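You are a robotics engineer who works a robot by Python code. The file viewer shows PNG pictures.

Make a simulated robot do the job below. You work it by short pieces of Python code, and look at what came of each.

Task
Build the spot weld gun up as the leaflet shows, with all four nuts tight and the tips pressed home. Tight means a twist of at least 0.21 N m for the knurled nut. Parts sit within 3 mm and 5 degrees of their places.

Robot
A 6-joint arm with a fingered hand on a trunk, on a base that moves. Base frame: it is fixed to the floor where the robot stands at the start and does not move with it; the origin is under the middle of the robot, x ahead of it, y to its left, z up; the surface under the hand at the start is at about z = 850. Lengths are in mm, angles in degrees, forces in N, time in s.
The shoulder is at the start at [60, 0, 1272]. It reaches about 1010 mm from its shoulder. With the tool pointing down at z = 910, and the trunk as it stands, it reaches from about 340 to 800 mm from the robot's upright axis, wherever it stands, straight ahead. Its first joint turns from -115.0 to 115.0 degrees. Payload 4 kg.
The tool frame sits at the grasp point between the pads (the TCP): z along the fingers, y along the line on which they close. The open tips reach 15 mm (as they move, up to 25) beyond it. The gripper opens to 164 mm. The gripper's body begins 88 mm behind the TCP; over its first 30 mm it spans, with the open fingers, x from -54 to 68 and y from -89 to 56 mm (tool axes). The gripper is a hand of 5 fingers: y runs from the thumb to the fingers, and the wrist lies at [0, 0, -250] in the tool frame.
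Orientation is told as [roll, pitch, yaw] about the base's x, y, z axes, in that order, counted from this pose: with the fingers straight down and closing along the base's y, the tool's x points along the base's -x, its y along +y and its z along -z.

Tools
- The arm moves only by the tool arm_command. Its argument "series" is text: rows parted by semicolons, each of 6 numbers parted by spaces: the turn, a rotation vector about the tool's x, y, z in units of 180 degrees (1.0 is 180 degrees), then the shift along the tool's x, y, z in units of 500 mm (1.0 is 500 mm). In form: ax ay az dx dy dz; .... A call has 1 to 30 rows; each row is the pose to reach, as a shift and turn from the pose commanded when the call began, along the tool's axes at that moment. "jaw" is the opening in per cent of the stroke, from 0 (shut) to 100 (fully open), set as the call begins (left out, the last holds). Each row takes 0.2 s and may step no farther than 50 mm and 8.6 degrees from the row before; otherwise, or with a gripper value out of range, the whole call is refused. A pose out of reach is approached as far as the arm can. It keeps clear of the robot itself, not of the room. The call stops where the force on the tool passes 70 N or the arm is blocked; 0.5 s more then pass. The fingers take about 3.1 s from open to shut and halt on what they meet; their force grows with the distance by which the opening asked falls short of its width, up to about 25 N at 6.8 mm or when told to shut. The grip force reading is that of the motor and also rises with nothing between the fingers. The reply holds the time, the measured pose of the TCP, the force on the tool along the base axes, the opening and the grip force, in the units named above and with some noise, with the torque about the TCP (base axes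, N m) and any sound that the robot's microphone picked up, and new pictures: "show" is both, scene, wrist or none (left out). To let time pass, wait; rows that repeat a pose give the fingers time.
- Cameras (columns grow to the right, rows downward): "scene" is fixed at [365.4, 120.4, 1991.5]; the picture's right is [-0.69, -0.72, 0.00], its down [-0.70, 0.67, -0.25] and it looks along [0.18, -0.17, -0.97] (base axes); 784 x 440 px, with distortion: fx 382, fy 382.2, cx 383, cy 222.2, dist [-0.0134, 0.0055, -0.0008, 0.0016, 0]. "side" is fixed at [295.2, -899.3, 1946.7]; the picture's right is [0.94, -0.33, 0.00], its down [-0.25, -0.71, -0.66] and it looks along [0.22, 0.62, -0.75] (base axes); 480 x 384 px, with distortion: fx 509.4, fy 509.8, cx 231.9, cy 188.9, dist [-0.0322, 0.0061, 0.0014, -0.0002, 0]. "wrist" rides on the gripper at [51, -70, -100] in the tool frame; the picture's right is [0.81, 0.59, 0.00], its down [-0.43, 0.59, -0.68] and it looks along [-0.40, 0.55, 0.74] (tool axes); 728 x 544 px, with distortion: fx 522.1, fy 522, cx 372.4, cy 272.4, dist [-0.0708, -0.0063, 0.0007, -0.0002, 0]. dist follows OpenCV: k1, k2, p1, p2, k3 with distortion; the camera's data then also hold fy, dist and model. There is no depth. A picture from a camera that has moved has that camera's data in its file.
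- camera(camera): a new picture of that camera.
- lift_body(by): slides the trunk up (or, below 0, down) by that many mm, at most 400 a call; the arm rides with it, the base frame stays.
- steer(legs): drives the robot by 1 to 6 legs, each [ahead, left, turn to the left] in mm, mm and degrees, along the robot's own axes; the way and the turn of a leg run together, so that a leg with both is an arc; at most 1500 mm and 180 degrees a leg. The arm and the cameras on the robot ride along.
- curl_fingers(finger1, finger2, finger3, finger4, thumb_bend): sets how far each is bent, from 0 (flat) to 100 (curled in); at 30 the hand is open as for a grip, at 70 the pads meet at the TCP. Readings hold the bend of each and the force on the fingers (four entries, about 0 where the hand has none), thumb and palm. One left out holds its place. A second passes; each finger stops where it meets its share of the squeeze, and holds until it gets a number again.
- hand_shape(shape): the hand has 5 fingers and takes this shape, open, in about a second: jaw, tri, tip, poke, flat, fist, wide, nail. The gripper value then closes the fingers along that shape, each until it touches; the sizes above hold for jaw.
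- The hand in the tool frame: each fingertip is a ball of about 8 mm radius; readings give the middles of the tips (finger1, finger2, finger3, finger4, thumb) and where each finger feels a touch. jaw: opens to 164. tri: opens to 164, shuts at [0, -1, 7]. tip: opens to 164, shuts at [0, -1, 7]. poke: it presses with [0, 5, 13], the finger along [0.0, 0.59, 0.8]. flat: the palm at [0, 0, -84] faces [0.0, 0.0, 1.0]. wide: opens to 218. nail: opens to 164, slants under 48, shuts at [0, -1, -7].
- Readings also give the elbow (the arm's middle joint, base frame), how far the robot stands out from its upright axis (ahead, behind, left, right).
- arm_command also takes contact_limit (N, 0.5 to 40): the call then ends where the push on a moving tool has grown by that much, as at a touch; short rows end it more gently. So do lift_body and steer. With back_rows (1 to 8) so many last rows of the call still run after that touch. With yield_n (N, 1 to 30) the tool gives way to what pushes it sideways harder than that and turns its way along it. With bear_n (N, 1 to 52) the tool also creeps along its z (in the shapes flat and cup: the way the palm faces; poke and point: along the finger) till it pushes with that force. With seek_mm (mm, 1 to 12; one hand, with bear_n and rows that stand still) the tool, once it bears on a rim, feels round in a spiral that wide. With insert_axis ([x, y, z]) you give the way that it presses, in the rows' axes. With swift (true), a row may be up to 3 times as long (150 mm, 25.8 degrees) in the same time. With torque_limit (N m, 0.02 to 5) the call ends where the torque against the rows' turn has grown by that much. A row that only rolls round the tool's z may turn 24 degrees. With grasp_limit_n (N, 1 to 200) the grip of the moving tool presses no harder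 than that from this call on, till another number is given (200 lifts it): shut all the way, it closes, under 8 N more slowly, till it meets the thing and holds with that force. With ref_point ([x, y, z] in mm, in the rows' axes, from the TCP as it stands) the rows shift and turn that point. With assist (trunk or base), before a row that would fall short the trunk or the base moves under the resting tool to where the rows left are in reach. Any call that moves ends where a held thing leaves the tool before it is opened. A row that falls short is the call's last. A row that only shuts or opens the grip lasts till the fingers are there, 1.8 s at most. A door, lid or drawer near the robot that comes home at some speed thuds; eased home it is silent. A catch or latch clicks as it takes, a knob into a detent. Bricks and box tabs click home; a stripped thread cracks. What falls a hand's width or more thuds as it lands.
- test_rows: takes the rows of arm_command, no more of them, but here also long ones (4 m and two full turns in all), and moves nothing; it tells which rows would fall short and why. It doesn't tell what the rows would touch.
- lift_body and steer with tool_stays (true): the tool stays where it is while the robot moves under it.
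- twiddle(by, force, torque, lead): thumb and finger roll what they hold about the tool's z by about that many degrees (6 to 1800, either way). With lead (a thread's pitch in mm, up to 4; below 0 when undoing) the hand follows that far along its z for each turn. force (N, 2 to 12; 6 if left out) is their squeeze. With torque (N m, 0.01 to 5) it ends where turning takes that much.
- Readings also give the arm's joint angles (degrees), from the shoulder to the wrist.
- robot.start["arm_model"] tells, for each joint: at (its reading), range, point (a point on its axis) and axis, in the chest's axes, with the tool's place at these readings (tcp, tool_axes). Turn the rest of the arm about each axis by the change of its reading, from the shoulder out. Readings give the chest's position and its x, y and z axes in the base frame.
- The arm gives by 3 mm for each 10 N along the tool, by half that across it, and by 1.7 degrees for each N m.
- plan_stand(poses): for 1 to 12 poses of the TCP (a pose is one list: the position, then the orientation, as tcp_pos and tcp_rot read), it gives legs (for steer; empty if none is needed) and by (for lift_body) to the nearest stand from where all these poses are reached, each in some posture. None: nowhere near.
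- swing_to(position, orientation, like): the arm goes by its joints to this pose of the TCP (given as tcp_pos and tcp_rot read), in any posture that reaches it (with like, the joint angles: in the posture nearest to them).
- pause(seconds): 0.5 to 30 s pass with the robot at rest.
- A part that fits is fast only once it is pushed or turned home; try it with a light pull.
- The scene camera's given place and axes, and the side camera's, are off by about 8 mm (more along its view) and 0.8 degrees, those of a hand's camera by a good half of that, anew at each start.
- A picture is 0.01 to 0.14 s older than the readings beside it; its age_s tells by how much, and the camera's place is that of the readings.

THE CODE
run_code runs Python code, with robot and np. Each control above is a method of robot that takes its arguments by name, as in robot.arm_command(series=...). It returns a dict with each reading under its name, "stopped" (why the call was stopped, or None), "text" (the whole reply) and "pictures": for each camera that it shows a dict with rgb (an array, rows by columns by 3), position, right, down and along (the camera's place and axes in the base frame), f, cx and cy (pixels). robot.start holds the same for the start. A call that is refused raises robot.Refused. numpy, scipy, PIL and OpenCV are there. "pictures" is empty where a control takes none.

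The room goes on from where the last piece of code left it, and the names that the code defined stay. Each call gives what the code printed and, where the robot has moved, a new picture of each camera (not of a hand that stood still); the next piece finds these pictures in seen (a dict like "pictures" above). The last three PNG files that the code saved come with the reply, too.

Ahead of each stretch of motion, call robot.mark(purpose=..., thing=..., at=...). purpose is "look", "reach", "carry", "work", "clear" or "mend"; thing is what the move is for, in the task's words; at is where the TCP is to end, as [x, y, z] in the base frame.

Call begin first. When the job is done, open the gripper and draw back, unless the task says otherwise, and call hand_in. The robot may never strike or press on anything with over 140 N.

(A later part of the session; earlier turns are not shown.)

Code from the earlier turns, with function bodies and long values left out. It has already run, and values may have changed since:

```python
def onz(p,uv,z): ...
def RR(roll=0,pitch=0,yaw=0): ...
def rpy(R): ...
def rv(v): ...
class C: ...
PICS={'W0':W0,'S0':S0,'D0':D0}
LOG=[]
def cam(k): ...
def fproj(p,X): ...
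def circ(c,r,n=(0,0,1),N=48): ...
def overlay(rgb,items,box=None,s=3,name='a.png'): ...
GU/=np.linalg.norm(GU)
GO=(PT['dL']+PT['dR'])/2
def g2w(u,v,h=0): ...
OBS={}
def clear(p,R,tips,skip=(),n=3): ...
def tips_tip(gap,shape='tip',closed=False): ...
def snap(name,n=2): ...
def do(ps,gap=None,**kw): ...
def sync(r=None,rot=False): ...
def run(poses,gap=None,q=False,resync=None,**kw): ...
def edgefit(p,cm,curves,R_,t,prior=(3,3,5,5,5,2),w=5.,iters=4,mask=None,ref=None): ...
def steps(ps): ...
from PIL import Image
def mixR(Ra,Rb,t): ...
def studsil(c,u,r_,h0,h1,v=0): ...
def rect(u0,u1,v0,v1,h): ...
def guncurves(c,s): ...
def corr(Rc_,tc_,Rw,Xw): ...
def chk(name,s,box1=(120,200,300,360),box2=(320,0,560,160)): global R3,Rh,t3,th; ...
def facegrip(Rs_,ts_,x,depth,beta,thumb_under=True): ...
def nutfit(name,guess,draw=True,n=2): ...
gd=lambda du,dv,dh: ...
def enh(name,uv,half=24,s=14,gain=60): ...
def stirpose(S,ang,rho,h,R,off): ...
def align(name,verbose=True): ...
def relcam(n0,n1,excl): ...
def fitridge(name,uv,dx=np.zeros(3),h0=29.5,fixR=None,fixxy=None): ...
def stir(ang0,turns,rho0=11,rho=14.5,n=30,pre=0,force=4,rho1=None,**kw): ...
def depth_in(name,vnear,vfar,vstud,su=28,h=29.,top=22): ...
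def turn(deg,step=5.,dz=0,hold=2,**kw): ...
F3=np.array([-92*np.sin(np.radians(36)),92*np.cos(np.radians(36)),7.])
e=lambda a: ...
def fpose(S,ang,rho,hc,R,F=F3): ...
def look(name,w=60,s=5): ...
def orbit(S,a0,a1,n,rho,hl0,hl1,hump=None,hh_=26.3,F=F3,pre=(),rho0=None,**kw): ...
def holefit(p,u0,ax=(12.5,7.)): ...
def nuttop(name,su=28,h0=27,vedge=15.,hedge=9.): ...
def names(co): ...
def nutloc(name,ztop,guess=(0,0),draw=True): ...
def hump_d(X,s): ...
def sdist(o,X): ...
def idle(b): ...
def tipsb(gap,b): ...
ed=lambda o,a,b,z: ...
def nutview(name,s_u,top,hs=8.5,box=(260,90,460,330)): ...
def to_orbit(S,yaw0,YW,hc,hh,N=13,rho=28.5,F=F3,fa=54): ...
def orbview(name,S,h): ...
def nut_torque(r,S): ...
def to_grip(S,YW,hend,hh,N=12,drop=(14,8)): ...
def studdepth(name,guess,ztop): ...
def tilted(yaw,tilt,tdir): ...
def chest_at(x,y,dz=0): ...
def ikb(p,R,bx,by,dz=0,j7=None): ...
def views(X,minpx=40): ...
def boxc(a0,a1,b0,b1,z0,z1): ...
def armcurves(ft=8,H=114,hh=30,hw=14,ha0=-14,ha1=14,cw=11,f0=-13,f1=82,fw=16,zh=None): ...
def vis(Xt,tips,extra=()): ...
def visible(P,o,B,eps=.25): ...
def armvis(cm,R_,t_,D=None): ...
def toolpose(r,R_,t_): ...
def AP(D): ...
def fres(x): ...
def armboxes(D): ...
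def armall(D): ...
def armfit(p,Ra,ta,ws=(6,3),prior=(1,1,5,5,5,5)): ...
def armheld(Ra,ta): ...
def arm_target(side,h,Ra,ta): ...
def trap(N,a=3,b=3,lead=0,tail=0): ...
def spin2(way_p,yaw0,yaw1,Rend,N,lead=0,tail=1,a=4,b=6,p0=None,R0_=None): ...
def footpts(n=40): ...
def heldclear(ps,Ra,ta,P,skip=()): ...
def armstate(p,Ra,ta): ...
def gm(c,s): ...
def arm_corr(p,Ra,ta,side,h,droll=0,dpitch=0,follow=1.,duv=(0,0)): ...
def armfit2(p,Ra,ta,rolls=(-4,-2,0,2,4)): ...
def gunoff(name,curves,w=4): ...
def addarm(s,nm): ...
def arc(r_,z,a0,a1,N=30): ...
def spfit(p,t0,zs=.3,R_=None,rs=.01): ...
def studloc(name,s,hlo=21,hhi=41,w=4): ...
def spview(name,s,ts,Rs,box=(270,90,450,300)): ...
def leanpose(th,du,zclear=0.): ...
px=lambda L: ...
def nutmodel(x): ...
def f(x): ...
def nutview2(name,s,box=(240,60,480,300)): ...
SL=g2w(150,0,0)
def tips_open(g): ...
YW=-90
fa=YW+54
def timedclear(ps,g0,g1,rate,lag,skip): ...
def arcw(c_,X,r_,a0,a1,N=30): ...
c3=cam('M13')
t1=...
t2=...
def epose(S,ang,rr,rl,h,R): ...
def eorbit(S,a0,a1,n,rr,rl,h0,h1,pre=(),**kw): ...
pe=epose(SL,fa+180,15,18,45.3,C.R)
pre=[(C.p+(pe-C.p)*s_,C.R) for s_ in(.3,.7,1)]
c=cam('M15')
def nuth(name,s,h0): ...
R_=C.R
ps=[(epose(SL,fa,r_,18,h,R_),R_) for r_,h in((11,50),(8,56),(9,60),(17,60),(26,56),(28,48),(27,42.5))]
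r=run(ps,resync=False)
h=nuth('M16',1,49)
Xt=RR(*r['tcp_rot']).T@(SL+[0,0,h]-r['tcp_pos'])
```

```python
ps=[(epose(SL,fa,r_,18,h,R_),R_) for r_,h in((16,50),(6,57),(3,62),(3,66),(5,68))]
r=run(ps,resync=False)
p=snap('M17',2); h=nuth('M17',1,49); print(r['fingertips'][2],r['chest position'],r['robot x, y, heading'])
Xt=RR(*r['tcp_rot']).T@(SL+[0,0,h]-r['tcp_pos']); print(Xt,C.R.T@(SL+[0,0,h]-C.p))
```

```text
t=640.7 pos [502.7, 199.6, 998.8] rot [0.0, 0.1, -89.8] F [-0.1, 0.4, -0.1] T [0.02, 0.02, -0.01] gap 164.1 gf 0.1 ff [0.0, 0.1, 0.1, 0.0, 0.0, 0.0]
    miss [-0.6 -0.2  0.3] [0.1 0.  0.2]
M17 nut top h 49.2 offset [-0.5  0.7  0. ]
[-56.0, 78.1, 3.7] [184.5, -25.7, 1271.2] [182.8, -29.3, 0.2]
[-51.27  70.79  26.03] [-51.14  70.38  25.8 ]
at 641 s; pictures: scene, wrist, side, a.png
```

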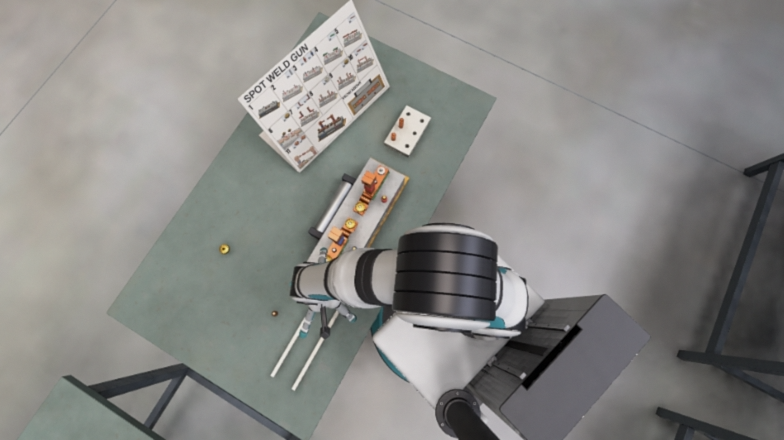

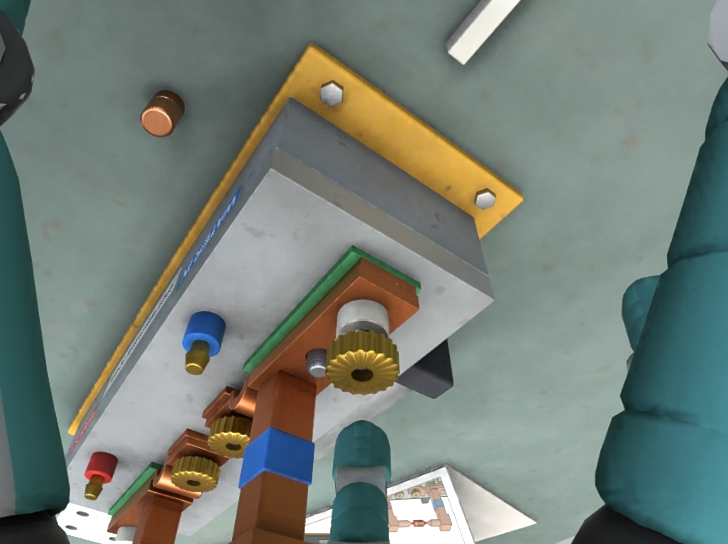

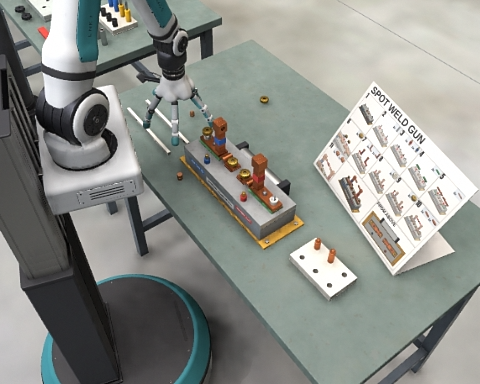

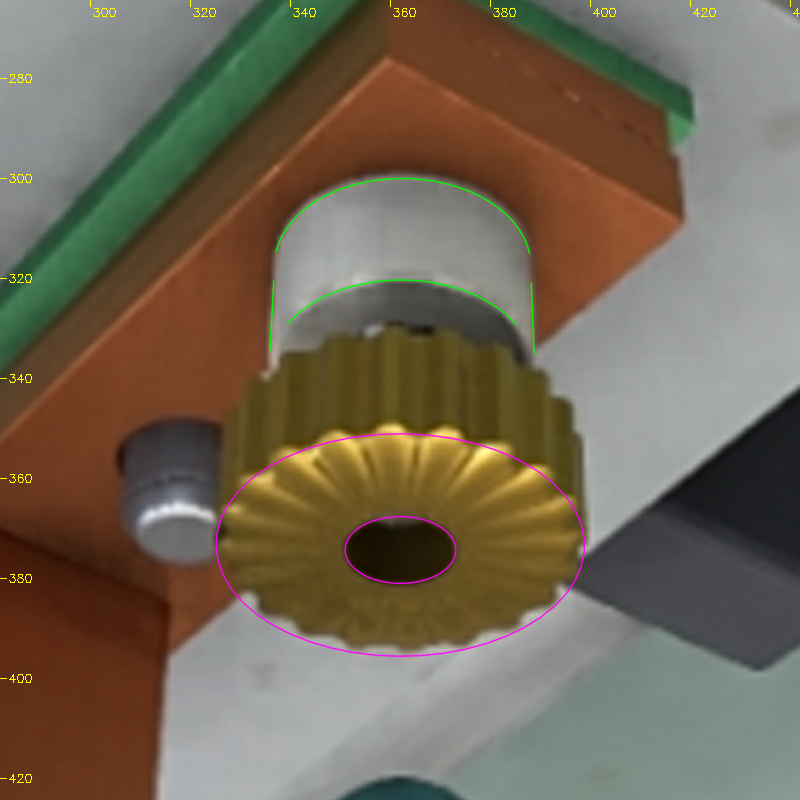

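```python
ps=[(epose(SL,fa,r_,18,h,R_),R_) for r_,h in((16,67),(25,62),(26,53),(25,46),(23,43))]
r=run(ps,resync=False)
print(r['fingertips'][2]); assert np.linalg.norm(r['ft_force'])<6
robot.mark(purpose="work",thing="knurled nut",at=list(C.p.round()))
def eorbit(S,a0,a1,n,rr,rl,h0,h1,pre=(),dh=.8,r0=None,**kw):
    R=C.R; f_=rpy(R)[2]+54; ps=list(pre)
    for i,a in enumerate(np.linspace(a0,a1,n+1)[1:]):
        ps.append((epose(S,a,rr if (i or r0 is None) else (rr+r0)/2,rl,h0+(h1-h0)*(i+1)/n-dh*np.cos(np.radians(a-f_)),R),R))
    return run(ps,resync=False,**kw)
r=eorbit(SL,fa,fa-360,15,15,18,43.6,43.2,r0=23,contact_limit=16)
p=snap('M18',2); h=nuth('M18',1,48.5); print(r['fingertips'][2])
```

```text
t=642.2 pos [517.3, 187.0, 972.1] rot [0.0, 0.1, -89.8] F [0.2, 0.2, 0.4] T [-0.01, 0.02, 0.02] gap 164.2 gf 0.0 ff [0.0, 0.0, 0.0, 0.0, 0.0, 0.0]
    miss [-0.5 -2.2 -1.4] [0.1 0.  0.2]
[-52.9, 73.2, 7.4]
t=646.9 pos [513.5, 192.9, 972.3] rot [0.2, 0.1, -89.4] F [5.2, -1.7, 0.9] T [-0.02, -0.05, 0.17] gap 164.2 gf 0.1 ff [0.1, 0.0, 4.9, 0.0, 0.0, 0.0]
    touch : [None, None, [-53.3, 70.6, 0.8], None, None]
    miss [ 2.1 -1.  -0.6] [ 0.1 -0.2  0.6]
M18 nut top h 48.4 offset [-0.7  0.7  0. ]
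[-56.9, 76.0, 3.5]
at 647 s; pictures: scene, wrist, side, a.png
```

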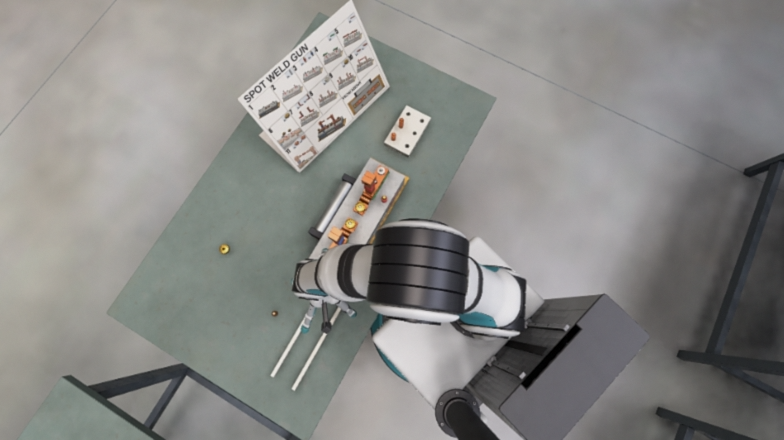

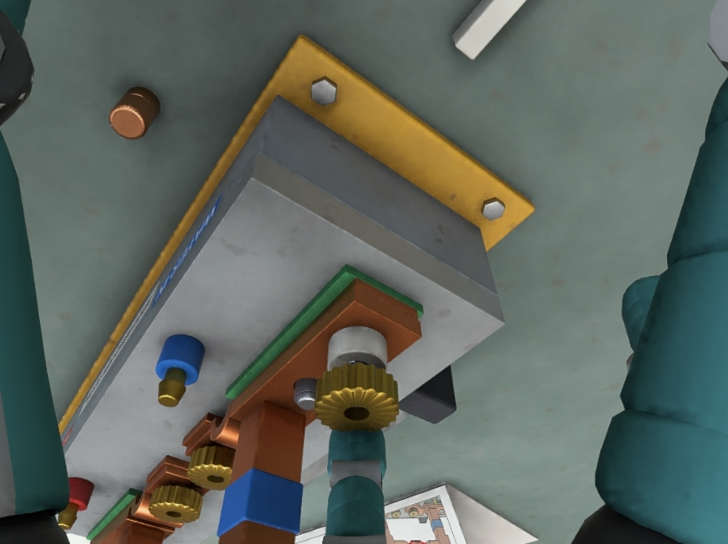

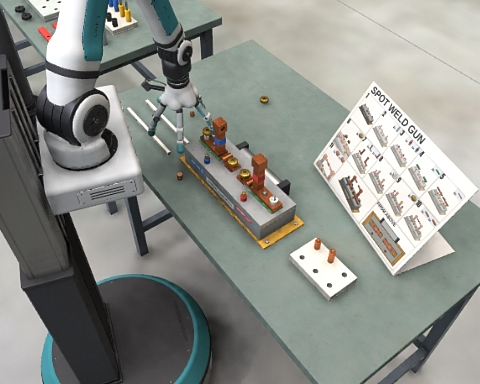

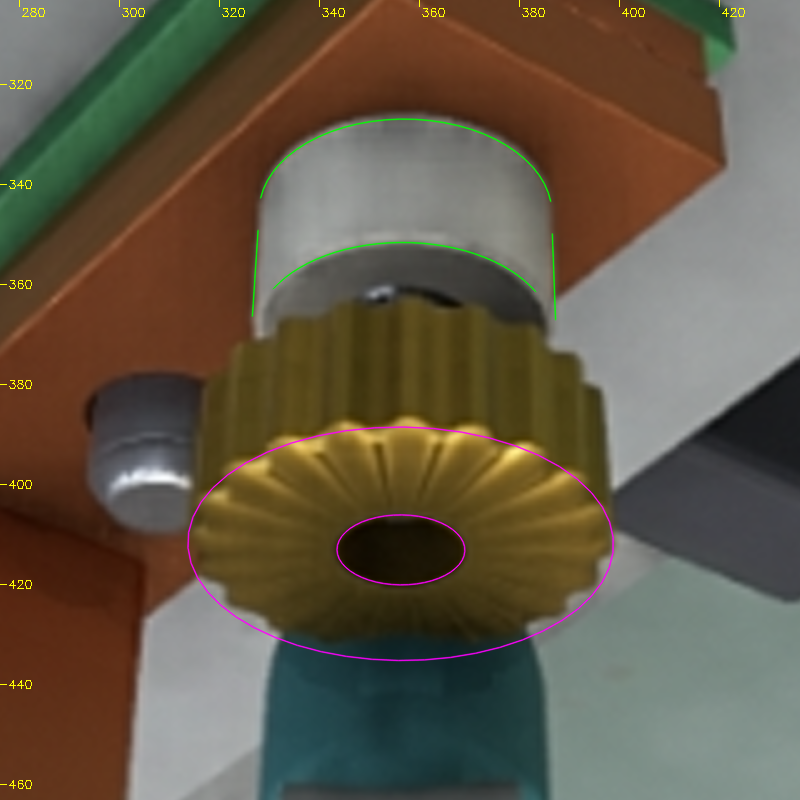

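```python
r=eorbit(SL,fa,fa-720,30,15,18,43.2,42,contact_limit=16)
p=snap('M19',2); h=nuth('M19',1,47); print(r['fingertips'][2],nut_torque(r,SL))
```

```text
t=655.9 pos [512.0, 192.3, 971.4] rot [0.1, 0.0, -89.5] F [2.8, -1.3, 1.2] T [-0.08, -0.11, 0.12] gap 164.2 gf 0.0 ff [0.0, 0.0, 3.1, 0.0, 0.0, 0.1]
    touch : [None, None, [-54.5, 69.3, 0.9], None, None]
    miss [ 0.6 -1.6 -0.3] [ 0.  -0.1  0.5]
M19 nut top h 47.54 offset [0.5 1.  0. ]
[-59.5, 75.0, 4.8] 0.07787739895820453
at 656 s; pictures: scene, wrist, side, a.png
```

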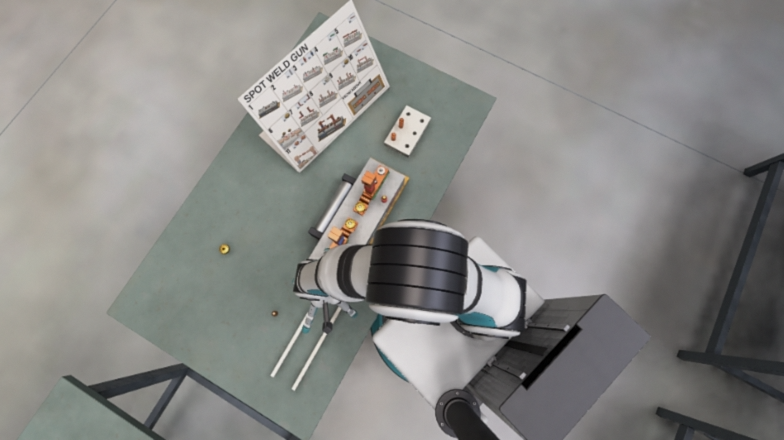

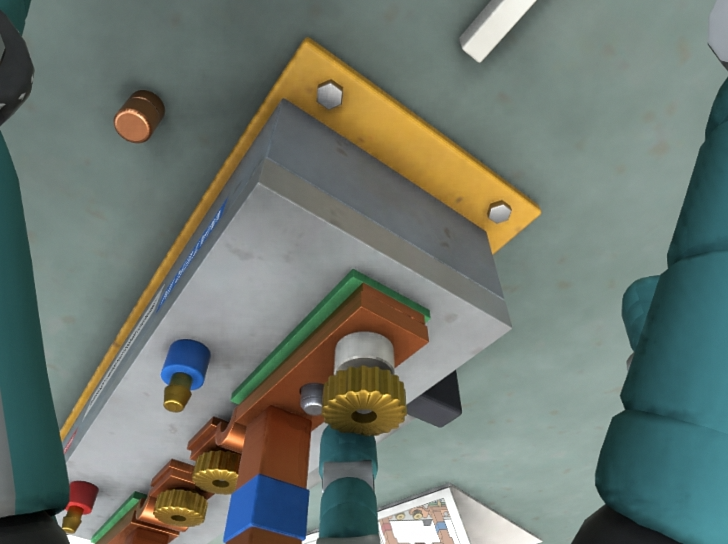

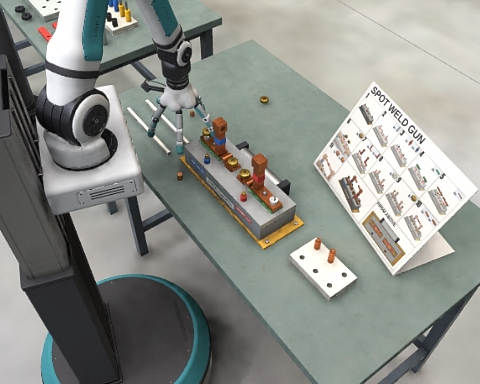

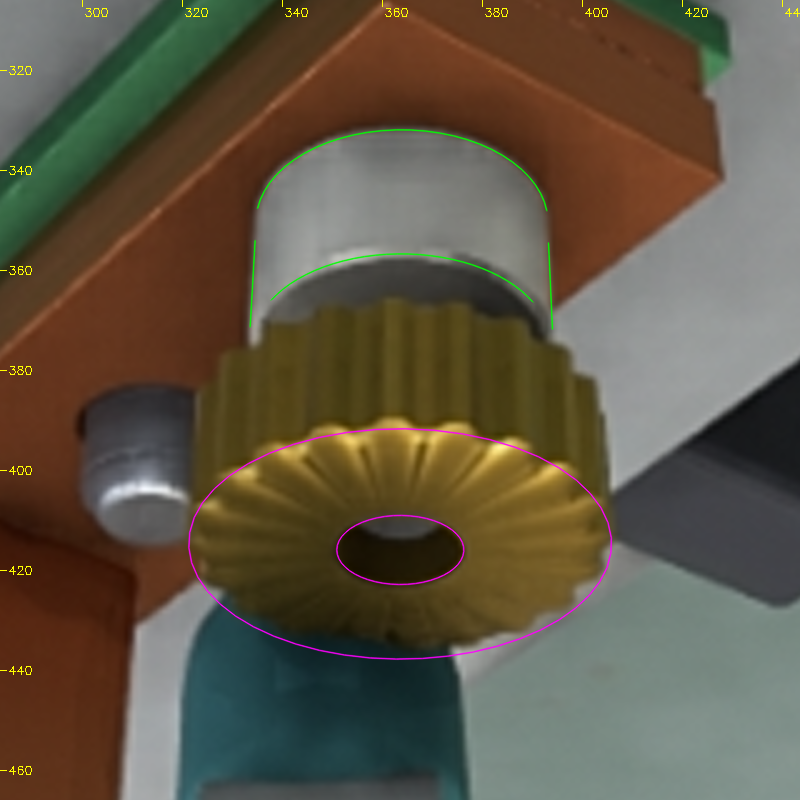

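```python
C.p=C.p+np.array([-.4,-.9,0])
r=eorbit(SL,fa,fa-720,30,14.5,17.6,42.2,41.2,contact_limit=16)
p=snap('M20',2); h=nuth('M20',1,46.3); print(r['fingertips'][2],nut_torque(r,SL))
```

```text
t=664.9 pos [513.8, 193.4, 971.5] rot [0.2, 0.1, -89.4] F [4.2, -1.2, 0.4] T [-0.05, -0.05, 0.18] gap 164.2 gf 0.0 ff [0.1, 0.0, 3.9, 0.1, 0.0, 0.1]
    touch : [None, None, [-55.5, 69.9, 2.3], None, None]
    miss [ 2.8 -0.8  0.6] [ 0.1 -0.2  0.6]
M20 nut top h 45.76 offset [ 0.9 -0.6  0. ]
[-59.8, 76.4, 4.1] 0.06378377819929368
at 665 s; pictures: scene, wrist, side, a.png
```

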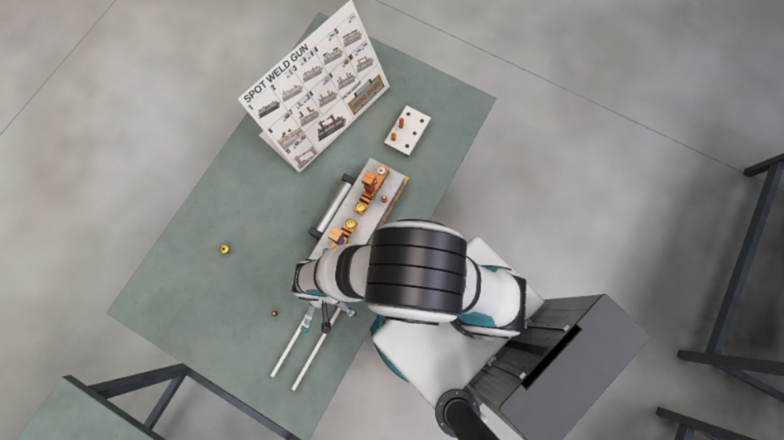

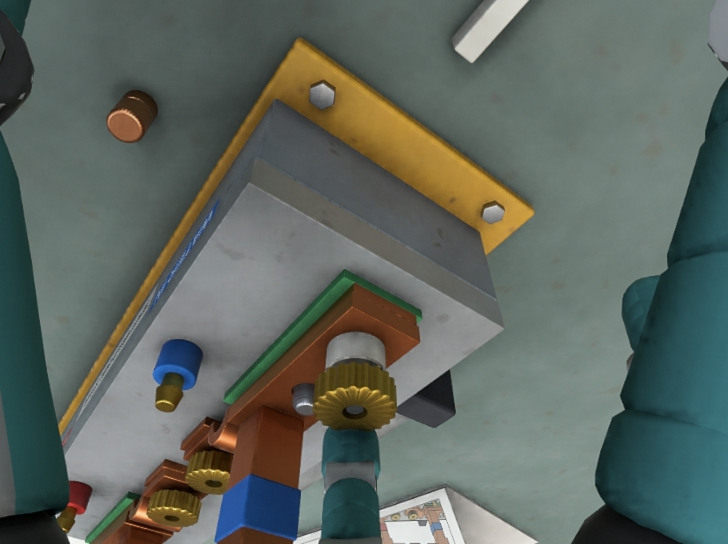

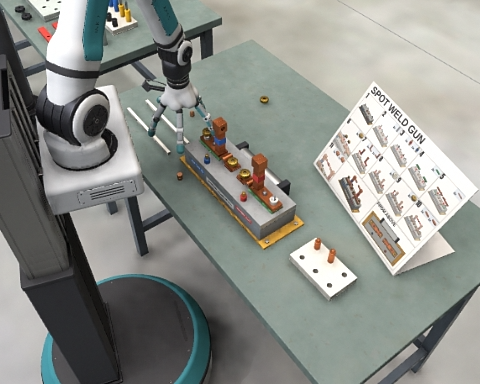

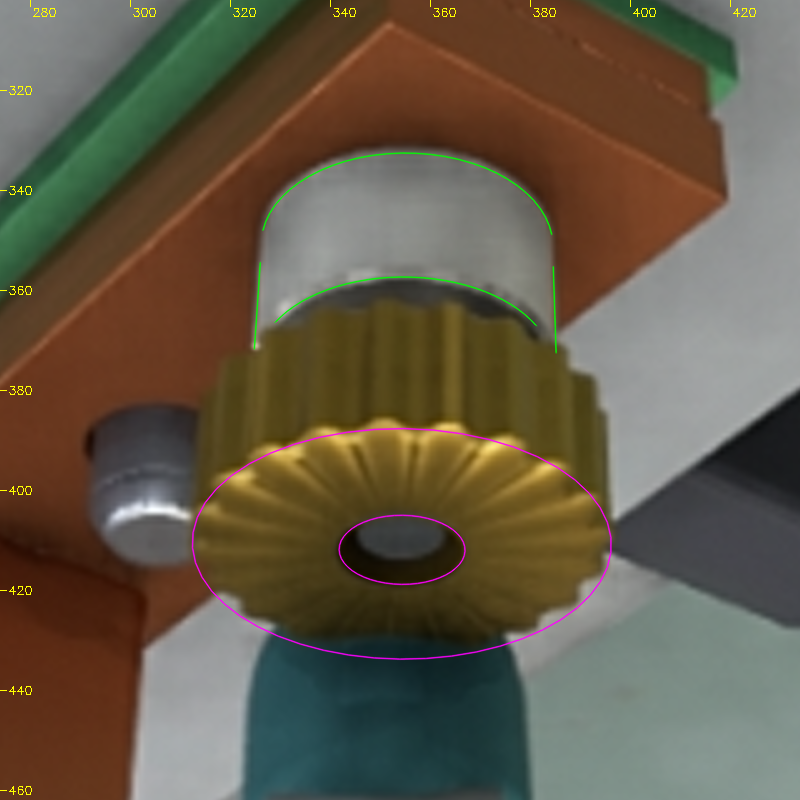

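```python
r=eorbit(SL,fa,fa-720,30,14.5,17.6,41,40,contact_limit=10)
p=snap('M21',2); h=nuth('M21',1,45.3); print(r['fingertips'][2],nut_torque(r,SL))
Rt=RR(*r['tcp_rot']); fw=np.array(r['tcp_pos'])+Rt@np.array(r['fingertips'][2])-SL; fc=np.array(r['tcp_pos'])+Rt@F3-SL
print('finger angle',np.degrees(np.arctan2(fw[1],fw[0])),np.hypot(*fw[:2]),fw[2],'nominal',np.degrees(np.arctan2(fc[1],fc[0])),np.hypot(*fc[:2]))
```

```text
t=672.0 pos [482.9, 205.8, 970.9] rot [-0.5, -0.2, -91.6] F [0.5, -0.3, 0.3] T [-0.03, -0.01, 0.0] gap 163.7 gf 0.0 ff [0.0, 0.1, 0.0, 0.1, 0.0, 0.1]
   STOPPED: stopped in row 24: the force on the tool changed by as much as was asked; the commanded pose now lies on the row's line, as far along as the tool got
    miss [-28.1  11.6   1.2] [-0.2  0.5 -1.6]
M21 nut top h 42.74 offset [-0.6  0.1 -0. ]
[-44.5, 73.5, 7.6] -0.0013571593073575165
finger angle 150.30161226192976 21.425103511434717 39.33006563134472 nominal 176.75215251116606 17.972611952712096
at 672 s; pictures: scene, wrist, side, a.png
```

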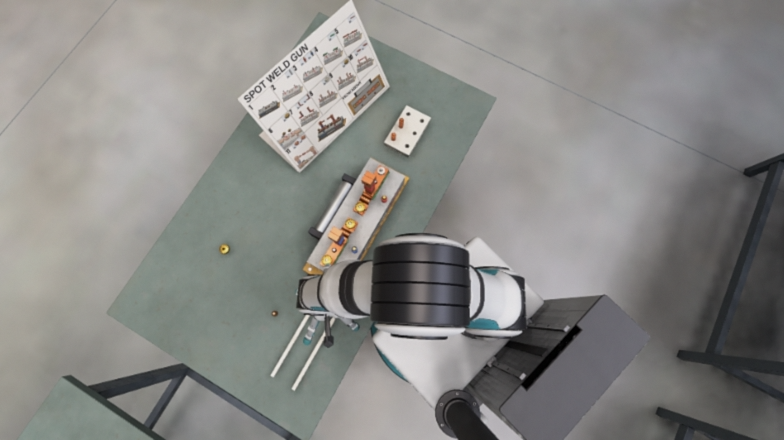

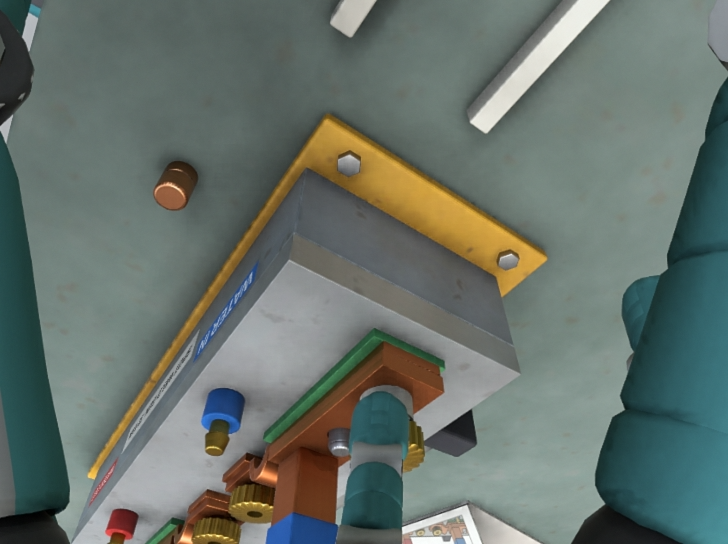

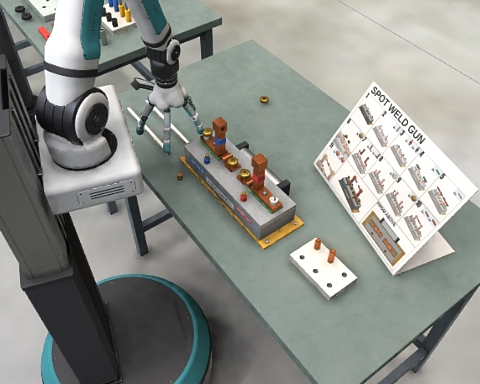

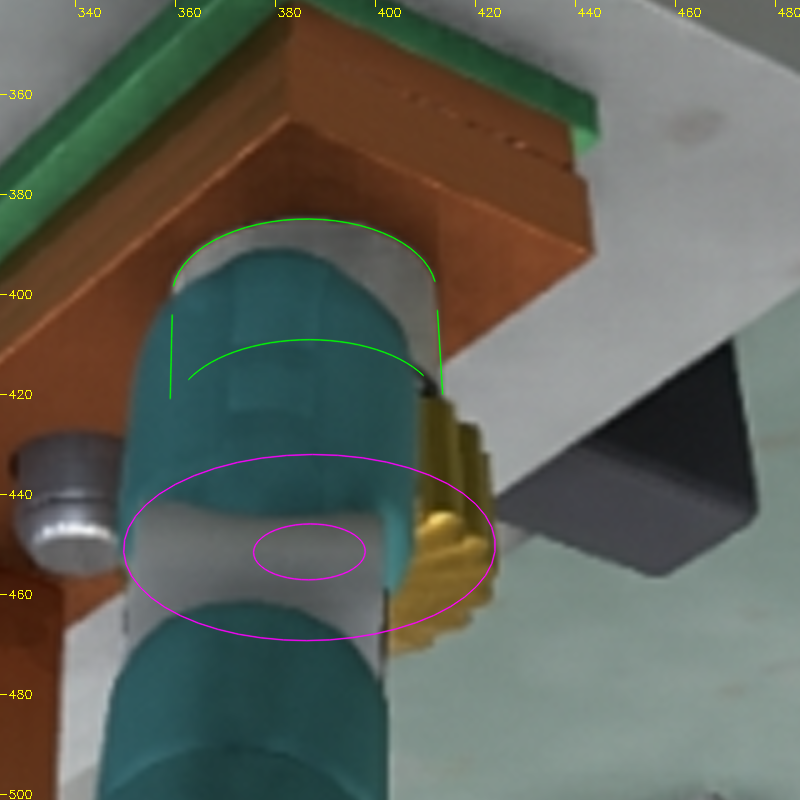

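```python
sync(rot=True); R_=RR(0,0,YW); Rs_=C.R.copy()
ps=[(epose(SL,a,14.5,17.6,40.3-.8*np.cos(np.radians(a-fa)),R_),mixR(Rs_,R_,min(1,(i+1)/2))) for i,a in enumerate(np.linspace(156,fa,9))]
r=run(ps,resync=False,contact_limit=16)
def fstate(r,S):
    Rt=RR(*r['tcp_rot']); fw=np.array(r['tcp_pos'])+Rt@np.array(r['fingertips'][2])-S; fc=np.array(r['tcp_pos'])+Rt@F3-S
    print('finger angle %.0f rho %.1f h %.1f; nominal %.0f %.1f; torque %.2f'%(np.degrees(np.arctan2(fw[1],fw[0])),np.hypot(*fw[:2]),fw[2],np.degrees(np.arctan2(fc[1],fc[0])),np.hypot(*fc[:2]),nut_torque(r,S)))
fstate(r,SL); p=snap('M22',2); h=nuth('M22',1,45.3)
```

```text
t=674.2 pos [504.6, 215.2, 972.3] rot [0.1, -0.3, -90.5] F [-0.5, 0.1, 0.0] T [0.02, -0.03, -0.04] gap 164.2 gf 0.0 ff [0.1, 0.0, 0.0, 0.1, 0.1, 0.1]
   STOPPED: stopped in row 7: the force on the tool changed by as much as was asked; the commanded pose now lies on the row's line, as far along as the tool got
    miss [-6.4 21.   2.3] [-0.3 -0.1 -0.5]
finger angle 24 rho 19.5 h 50.3; nominal 67 12.8; torque -0.01
M22 nut top h 45.4 offset [-1.6 -0.2  0. ]
at 674 s; pictures: scene, wrist, side, a.png
```

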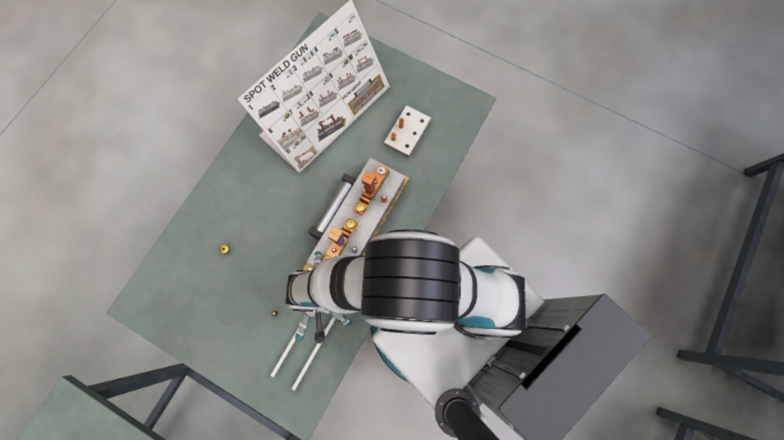

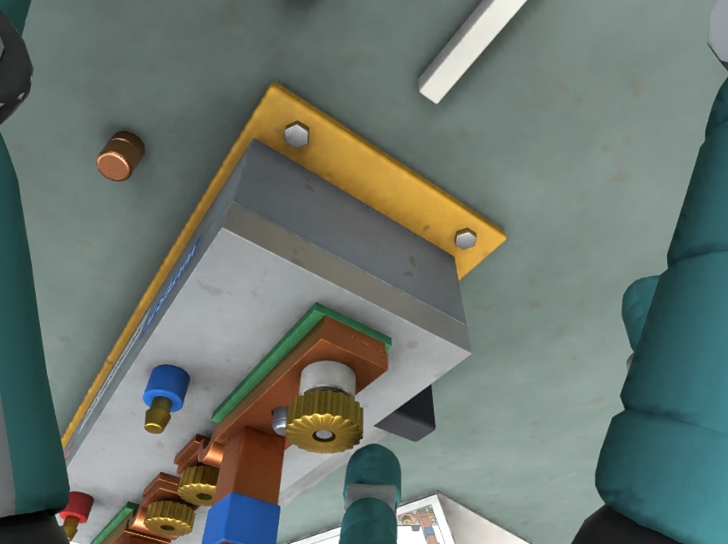

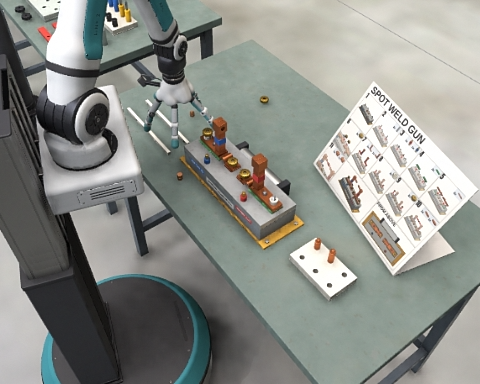

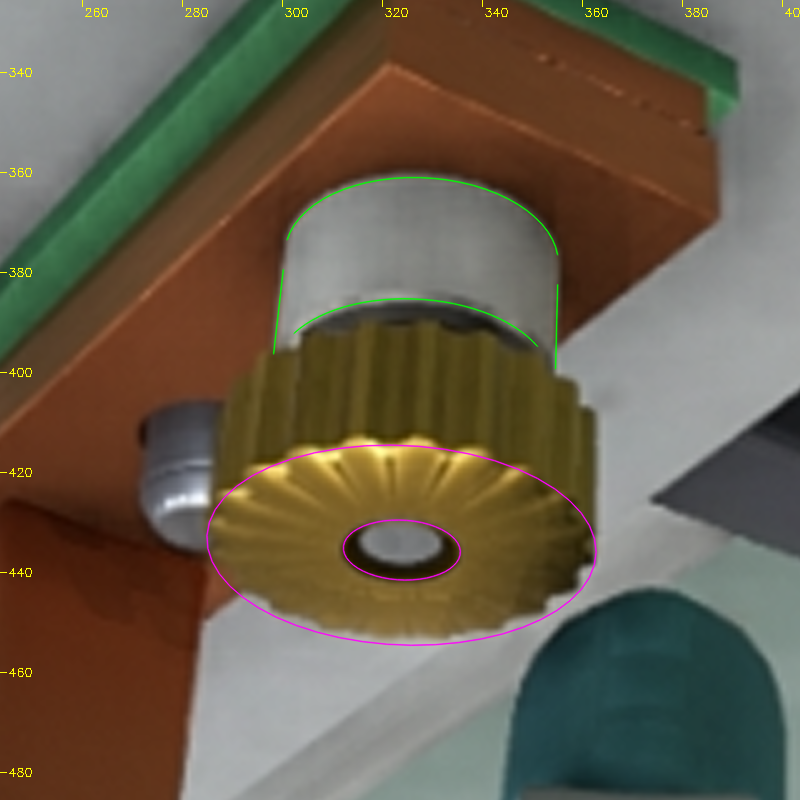

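```python
def twistpose(S,s,yaw,tilt,hc,mid):
    """hand leaning outboard (at yaw=mid), grip centre on the stud at height hc"""
    R=rv([0,0,yaw-mid])@rv(np.cross([0,0,1.],s*GU)*tilt)@RR(0,0,mid); return S+[0,0,hc]-R@np.array([0,-.3,6.3]),R
OBS['nutLo']=('c',SL[:2],14.3,GO[2]+35,GO[2]+45.3)
for tilt in(7,10):
    for yaw in(-78,-84,-90,-100,-110,-120,-130):
        p_,R2=twistpose(SL,1,yaw,tilt,39.8,-100); print(tilt,yaw,clear(p_,R2,tips_tip(23,closed=True),skip=('studL','nutLo'),n=3))
print(r['fingertips'],r['bend'])
```

```text
7 -78 [(1.4, 'Lhead', 'f4.0'), (2.6, 'spL', 'f5.2'), (6.3, 'Lcol', 'f4.0')]
7 -84 [(2.6, 'spL', 'f5.2'), (6.7, 'Lhead', 'f4.0'), (11.2, 'Lfoot', 'f5.2')]
7 -90 [(2.6, 'spL', 'f5.2'), (10.1, 'fitL2', 'f4.2'), (10.5, 'Lhead', 'f3.0')]
7 -100 [(2.6, 'spL', 'f5.2'), (3.4, 'Lhead', 'f3.0'), (6.6, 'Lcol', 'f3.0')]
7 -110 [(-2.0, 'Lhead', 'f3.0'), (0.6, 'Lcol', 'f3.0'), (2.6, 'spL', 'f5.2')]
7 -120 [(-4.1, 'Lhead', 'f3.0'), (-1.9, 'Lcol', 'f3.0'), (2.6, 'spL', 'f5.2')]
7 -130 [(-4.9, 'Lhead', 'f3.0'), (-2.7, 'Lcol', 'f3.0'), (2.6, 'spL', 'f5.2')]
10 -78 [(2.3, 'spL', 'f5.2'), (3.6, 'Lhead', 'f4.0'), (7.5, 'Lcol', 'f4.0')]
10 -84 [(2.3, 'spL', 'f5.2'), (9.0, 'Lhead', 'f4.0'), (10.8, 'Lfoot', 'f5.2')]
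10 -90 [(2.3, 'spL', 'f5.2'), (10.7, 'Lfoot', 'f5.2'), (11.9, 'Lhead', 'f3.0')]
10 -100 [(2.3, 'spL', 'f5.2'), (5.2, 'Lhead', 'f3.0'), (8.9, 'Lcol', 'f3.0')]
10 -110 [(0.1, 'Lhead', 'f3.0'), (2.3, 'spL', 'f5.2'), (3.3, 'Lcol', 'f3.0')]
10 -120 [(-2.0, 'Lhead', 'f3.0'), (0.6, 'Lcol', 'f3.0'), (2.3, 'spL', 'f5.2')]
10 -130 [(-2.9, 'Lhead', 'f3.0'), (-0.3, 'Lcol', 'f3.0'), (2.3, 'spL', 'f5.2')]
[[113.7, -37.3, -11.3], [52.9, 72.8, 7.3], [-57.9, 87.4, -1.0], [-112.5, -35.3, -9.6], [-0.1, -89.3, 6.9]] [0.0, 30.0, 18.0, 0.0, 30.0]
at 674 s; pictures: none, as the robot has not moved
```

```python
sync(rot=True); pt_,Rt_=twistpose(SL,1,-80,10,39.8,-100); ph=pt_+[0,0,17]
p0=C.p.copy(); Rs_=C.R.copy(); N=14; ps=[(p0+[0,0,7],Rs_)]
for s_,q in zip(trap(N,3,3),trap(N,2,2,lead=3)): ps.append((np.r_[(p0+(ph-p0)*s_)[:2],p0[2]+min(1,.75+s_)*(ph[2]+3-p0[2])-3*s_**4],mixR(Rs_,Rt_,q)))
print(steps(ps),ph)
for rate,lag in((53,0),(45,.3),(80,0)): print(timedclear(ps[1:],168,38,rate,lag,('studL',)))
robot.mark(purpose="reach",thing="knurled nut",at=list(pt_.round()))
r=do(ps,gap=37,resync=False)
def nutoff(name,S,h):
    """where the nut's axis really is, as a world offset from S"""
    p_=snap(name,2); c_=cam(name); el=fproj(c_,circ(S+[0,0,h],4.3)); uv,ax=holefit(p_,el.mean(0),np.ptp(el,axis=0)/2); X=onz(c_,uv,S[2]+h)
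    overlay(p_['rgb'],[(c_,circ(X,14.3),(255,0,255)),(c_,circ(X,4.3),(255,0,255))],(uv[0]-100,uv[1]-110,uv[0]+100,uv[1]+90),4,'a.png'); d=X-S; d[2]=0; print('nut offset',d.round(2)); return d
d=nutoff('M23',SL,45.2)
```

```text
(np.float64(8.6), np.float64(1.6)) [573.3  149.55 986.51]
[(2.1, 'nutLo', 'f3.2', 0), (15.3, 'Lhead', 'f4.0', 13), (16.6, 'spL', 'f3.2', 0)]
[(2.6, 'nutLo', 'f3.2', 0), (15.3, 'Lhead', 'f4.0', 13), (16.9, 'spL', 'f3.2', 0)]
[(2.2, 'nutLo', 'f3.2', 0), (15.3, 'Lhead', 'f4.0', 13), (16.8, 'spL', 'f3.2', 0)]
t=677.7 pos [574.2, 151.1, 986.5] rot [4.4, -8.8, -80.3] F [0.1, -1.2, -0.1] T [-0.05, -0.01, -0.02] gap 38.2 gf 0.1 ff [0.1, 0.0, 0.0, 0.1, 0.0, 0.0]
    miss [ 0.9  1.6 -0. ] [0.  0.2 0. ]
nut offset [0.26 0.49 0.  ]
at 678 s; pictures: scene, wrist, side, a.png
```

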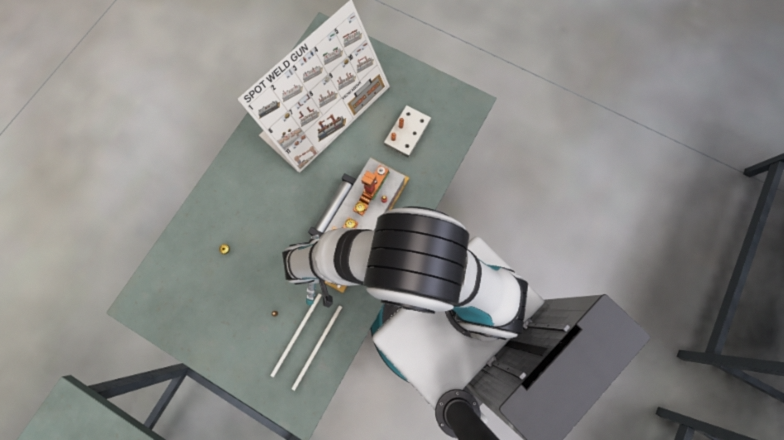

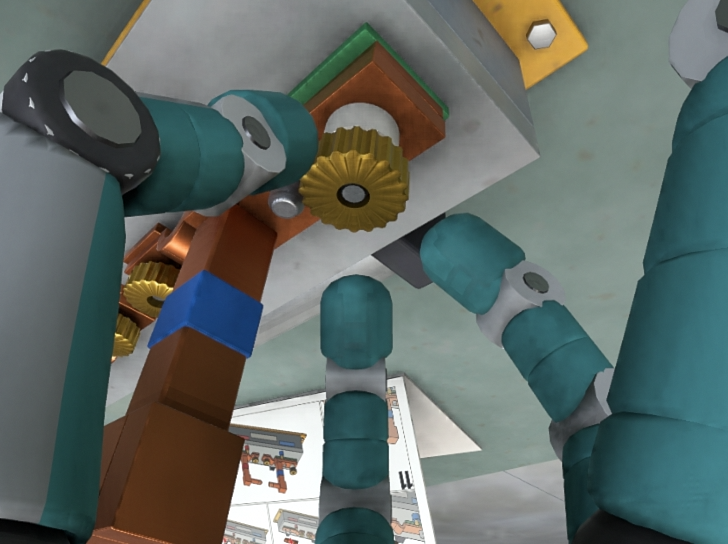

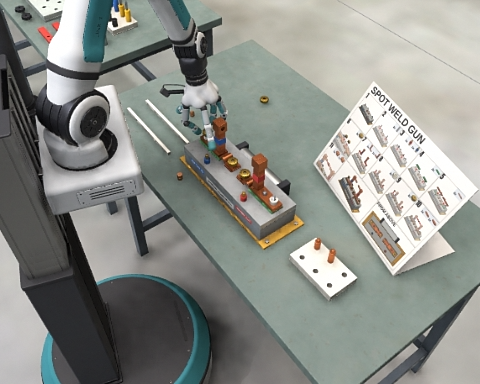

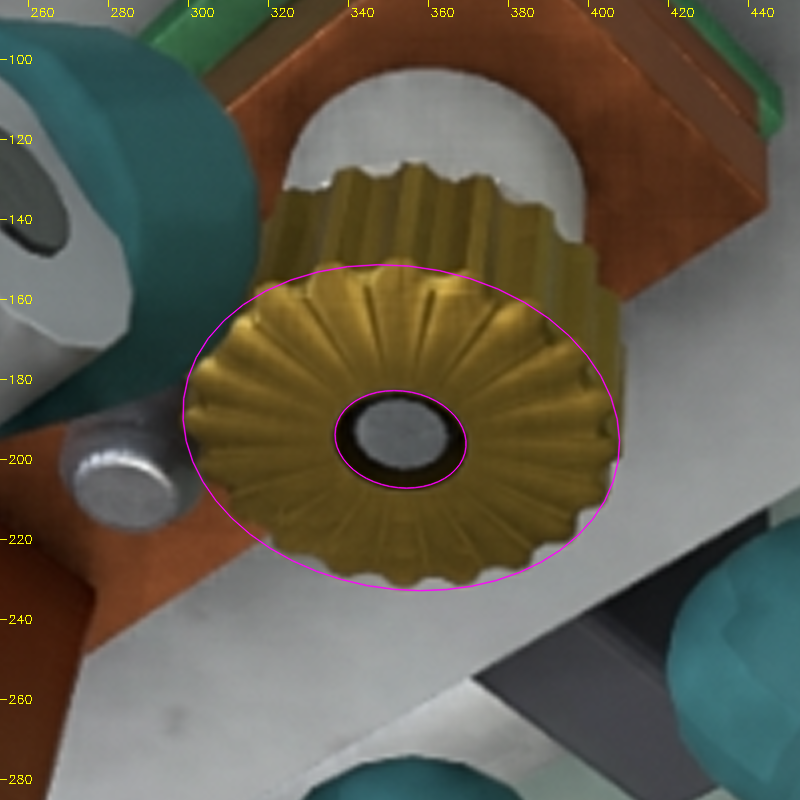

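```python
C.p=np.array(r['tcp_pos'],float); pg=pt_+d+[0,0,-.3]
r=run([(np.r_[pg[:2],pg[2]+z],C.R) for z in(12,5,1,0)],resync=False,contact_limit=5)
assert not r['stopped']
r=run([(C.p,C.R)]*3,gap=0,grasp_limit_n=25,resync=False)
def touches(r,S):
    Rt=RR(*r['tcp_rot'])
    for i,t in enumerate(r.get('touch') or []):
        if t is not None: w=np.array(r['tcp_pos'])+Rt@np.array(t)-S; print('  f%d'%(i+1),'r %.1f h %.1f'%(np.hypot(*w[:2]),w[2]),r['finger forces'][i])
touches(r,SL+d)
```

```text
t=678.8 pos [572.4, 150.7, 970.8] rot [4.2, -8.7, -80.2] F [0.9, -0.5, -0.2] T [0.01, 0.0, 0.02] gap 38.2 gf 0.1 ff [0.0, 0.0, 0.1, 0.0, 0.0, 0.0]
    miss [-1.2  0.7  1.6] [0.1 0.4 0.1]
t=680.7 pos [572.7, 149.3, 969.8] rot [4.3, -8.7, -80.4] F [0.5, 2.5, 0.0] T [0.0, 0.03, -0.03] gap 24.4 gf 24.6 ff [0.0, 12.4, 12.5, 0.0, 20.4, 0.0]
    mean force : [0.55, 0.77, 0.33]
    touch : [None, [6.5, 10.3, 5.8], [-9.0, 11.3, 6.1], None, [-0.8, -14.4, 5.4]]
    miss [-0.9 -0.7  0.6] [ 0.1  0.3 -0.1]
  f2 r 11.3 h 40.4 12.4
  f3 r 14.1 h 42.5 12.5
  f5 r 15.2 h 40.0 20.4
at 681 s; pictures: scene, wrist, side
```

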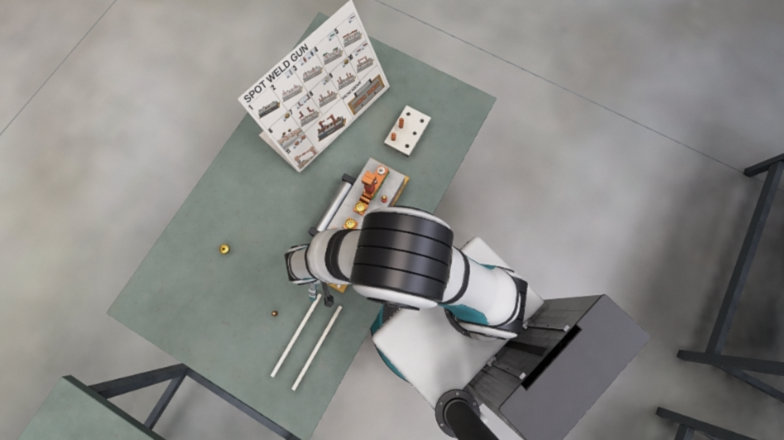

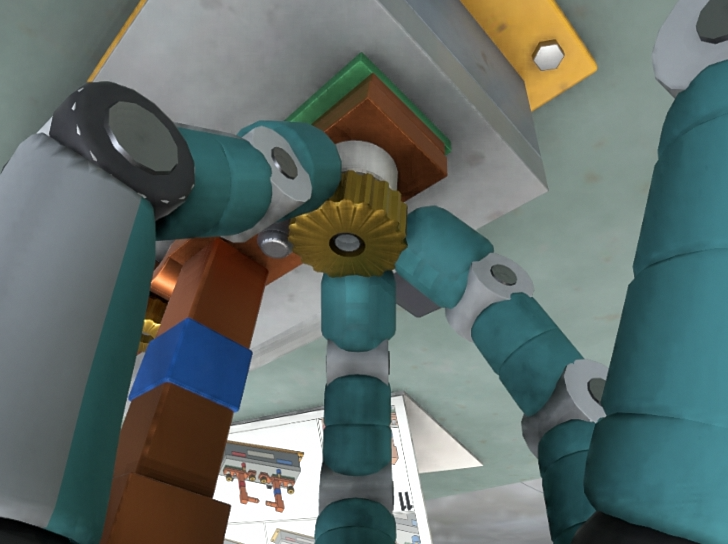

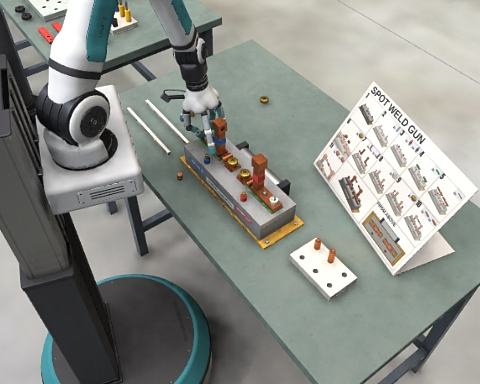

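```python
def twist(deg,step=3,**kw):
    piv=C.p+C.R@np.array([0,-1,6.3]); n=int(np.ceil(abs(deg)/step)); ps=[]
    for i in range(n): D=rv([0,0,-deg*(i+1)/n]); ps.append((piv+D@(C.p-piv),D@C.R))
    return run(ps,resync=False,**kw)
robot.mark(purpose="work",thing="knurled nut",at=list(C.p.round()))
r=twist(28,torque_limit=.3); touches(r,SL+d); print(nut_torque(r,SL+d))
```

```text
t=684.4 pos [573.2, 148.8, 969.7] rot [4.4, -8.6, -107.9] F [1.4, 2.4, 0.2] T [0.06, 0.01, 0.24] gap 24.4 gf 24.4 ff [0.0, 15.6, 14.3, 0.1, 20.3, 0.0]
    touch : [None, [7.3, 10.2, 6.1], [-7.1, 10.9, 4.8], None, [-0.1, -13.6, 5.0]]
    miss [-0.8 -1.   0.5] [0.3 0.1 0.4]
  f2 r 11.6 h 39.9 15.6
  f3 r 13.4 h 43.4 14.3
  f5 r 13.9 h 40.3 20.3
0.23869456338054829
at 684 s; pictures: scene, wrist, side
```

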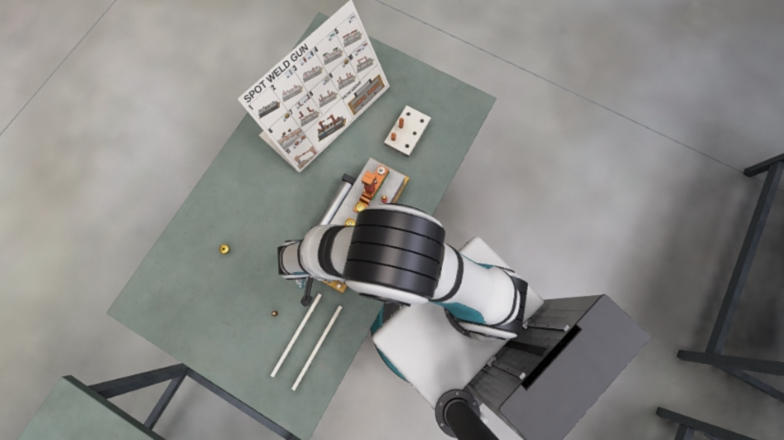

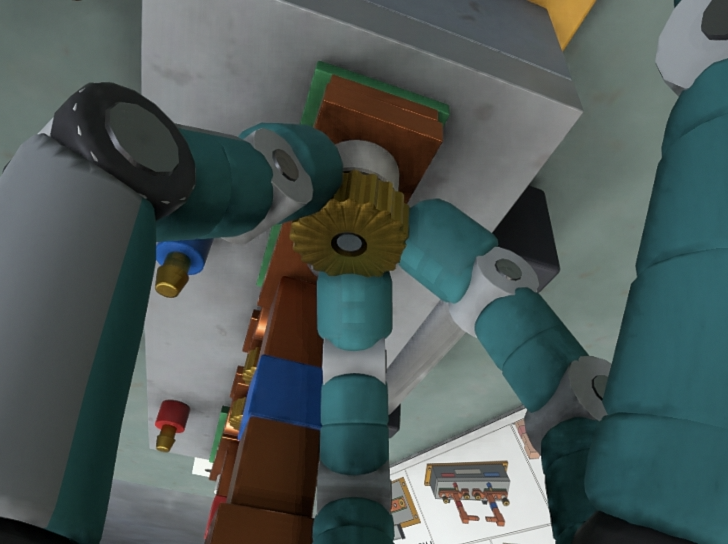

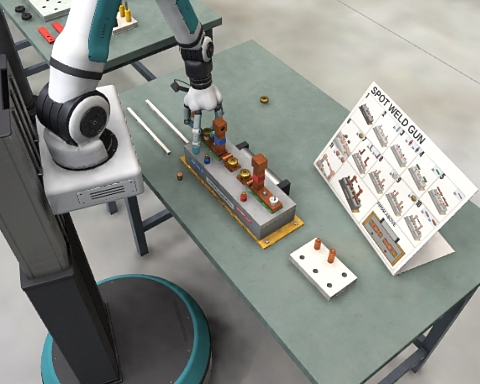

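```python
piv=C.p+C.R@np.array([0,-1,6.3]); ps=[]
for a,t in((1,1.5),(3,2.6),(5,3.2),(7,3.5),(7,3.5),(7,3.5)):
    D=rv(np.cross([0,0,1.],GU)*t)@rv([0,0,-a]); ps.append((piv+D@(C.p-piv),D@C.R))
print([clear(p_,R2,r['fingertips'],skip=('studL','nutLo','spL'),n=1) for p_,R2 in [(C.p,C.R)]+ps[:4]])
r=run(ps,resync=False); touches(r,SL+d); print(nut_torque(r,SL+d))
```

```text
[[(-0.3, 'Lhead', 'f3.0')], [(0.4, 'Lhead', 'f3.0')], [(0.8, 'Lhead', 'f3.0')], [(0.8, 'Lhead', 'f3.0')], [(0.7, 'Lhead', 'f3.0')]]
t=686.1 pos [573.1, 149.0, 969.5] rot [6.6, -11.1, -115.1] F [0.5, 3.4, -0.4] T [0.12, 0.1, 0.3] gap 24.0 gf 25.7 ff [0.0, 16.9, 14.7, 0.0, 21.9, 0.1]
    mean force : [0.26, 3.16, 0.22]
    touch : [None, [6.8, 11.2, 5.6], [-6.9, 11.4, 4.9], None, [0.3, -13.5, 4.8]]
    miss [-0.9 -1.   0.3] [0.5 0.2 0.6]
  f2 r 12.3 h 40.5 16.9
  f3 r 13.7 h 43.9 14.7
  f5 r 13.6 h 39.8 21.9
0.2972413857237642
at 686 s; pictures: scene, wrist, side
```

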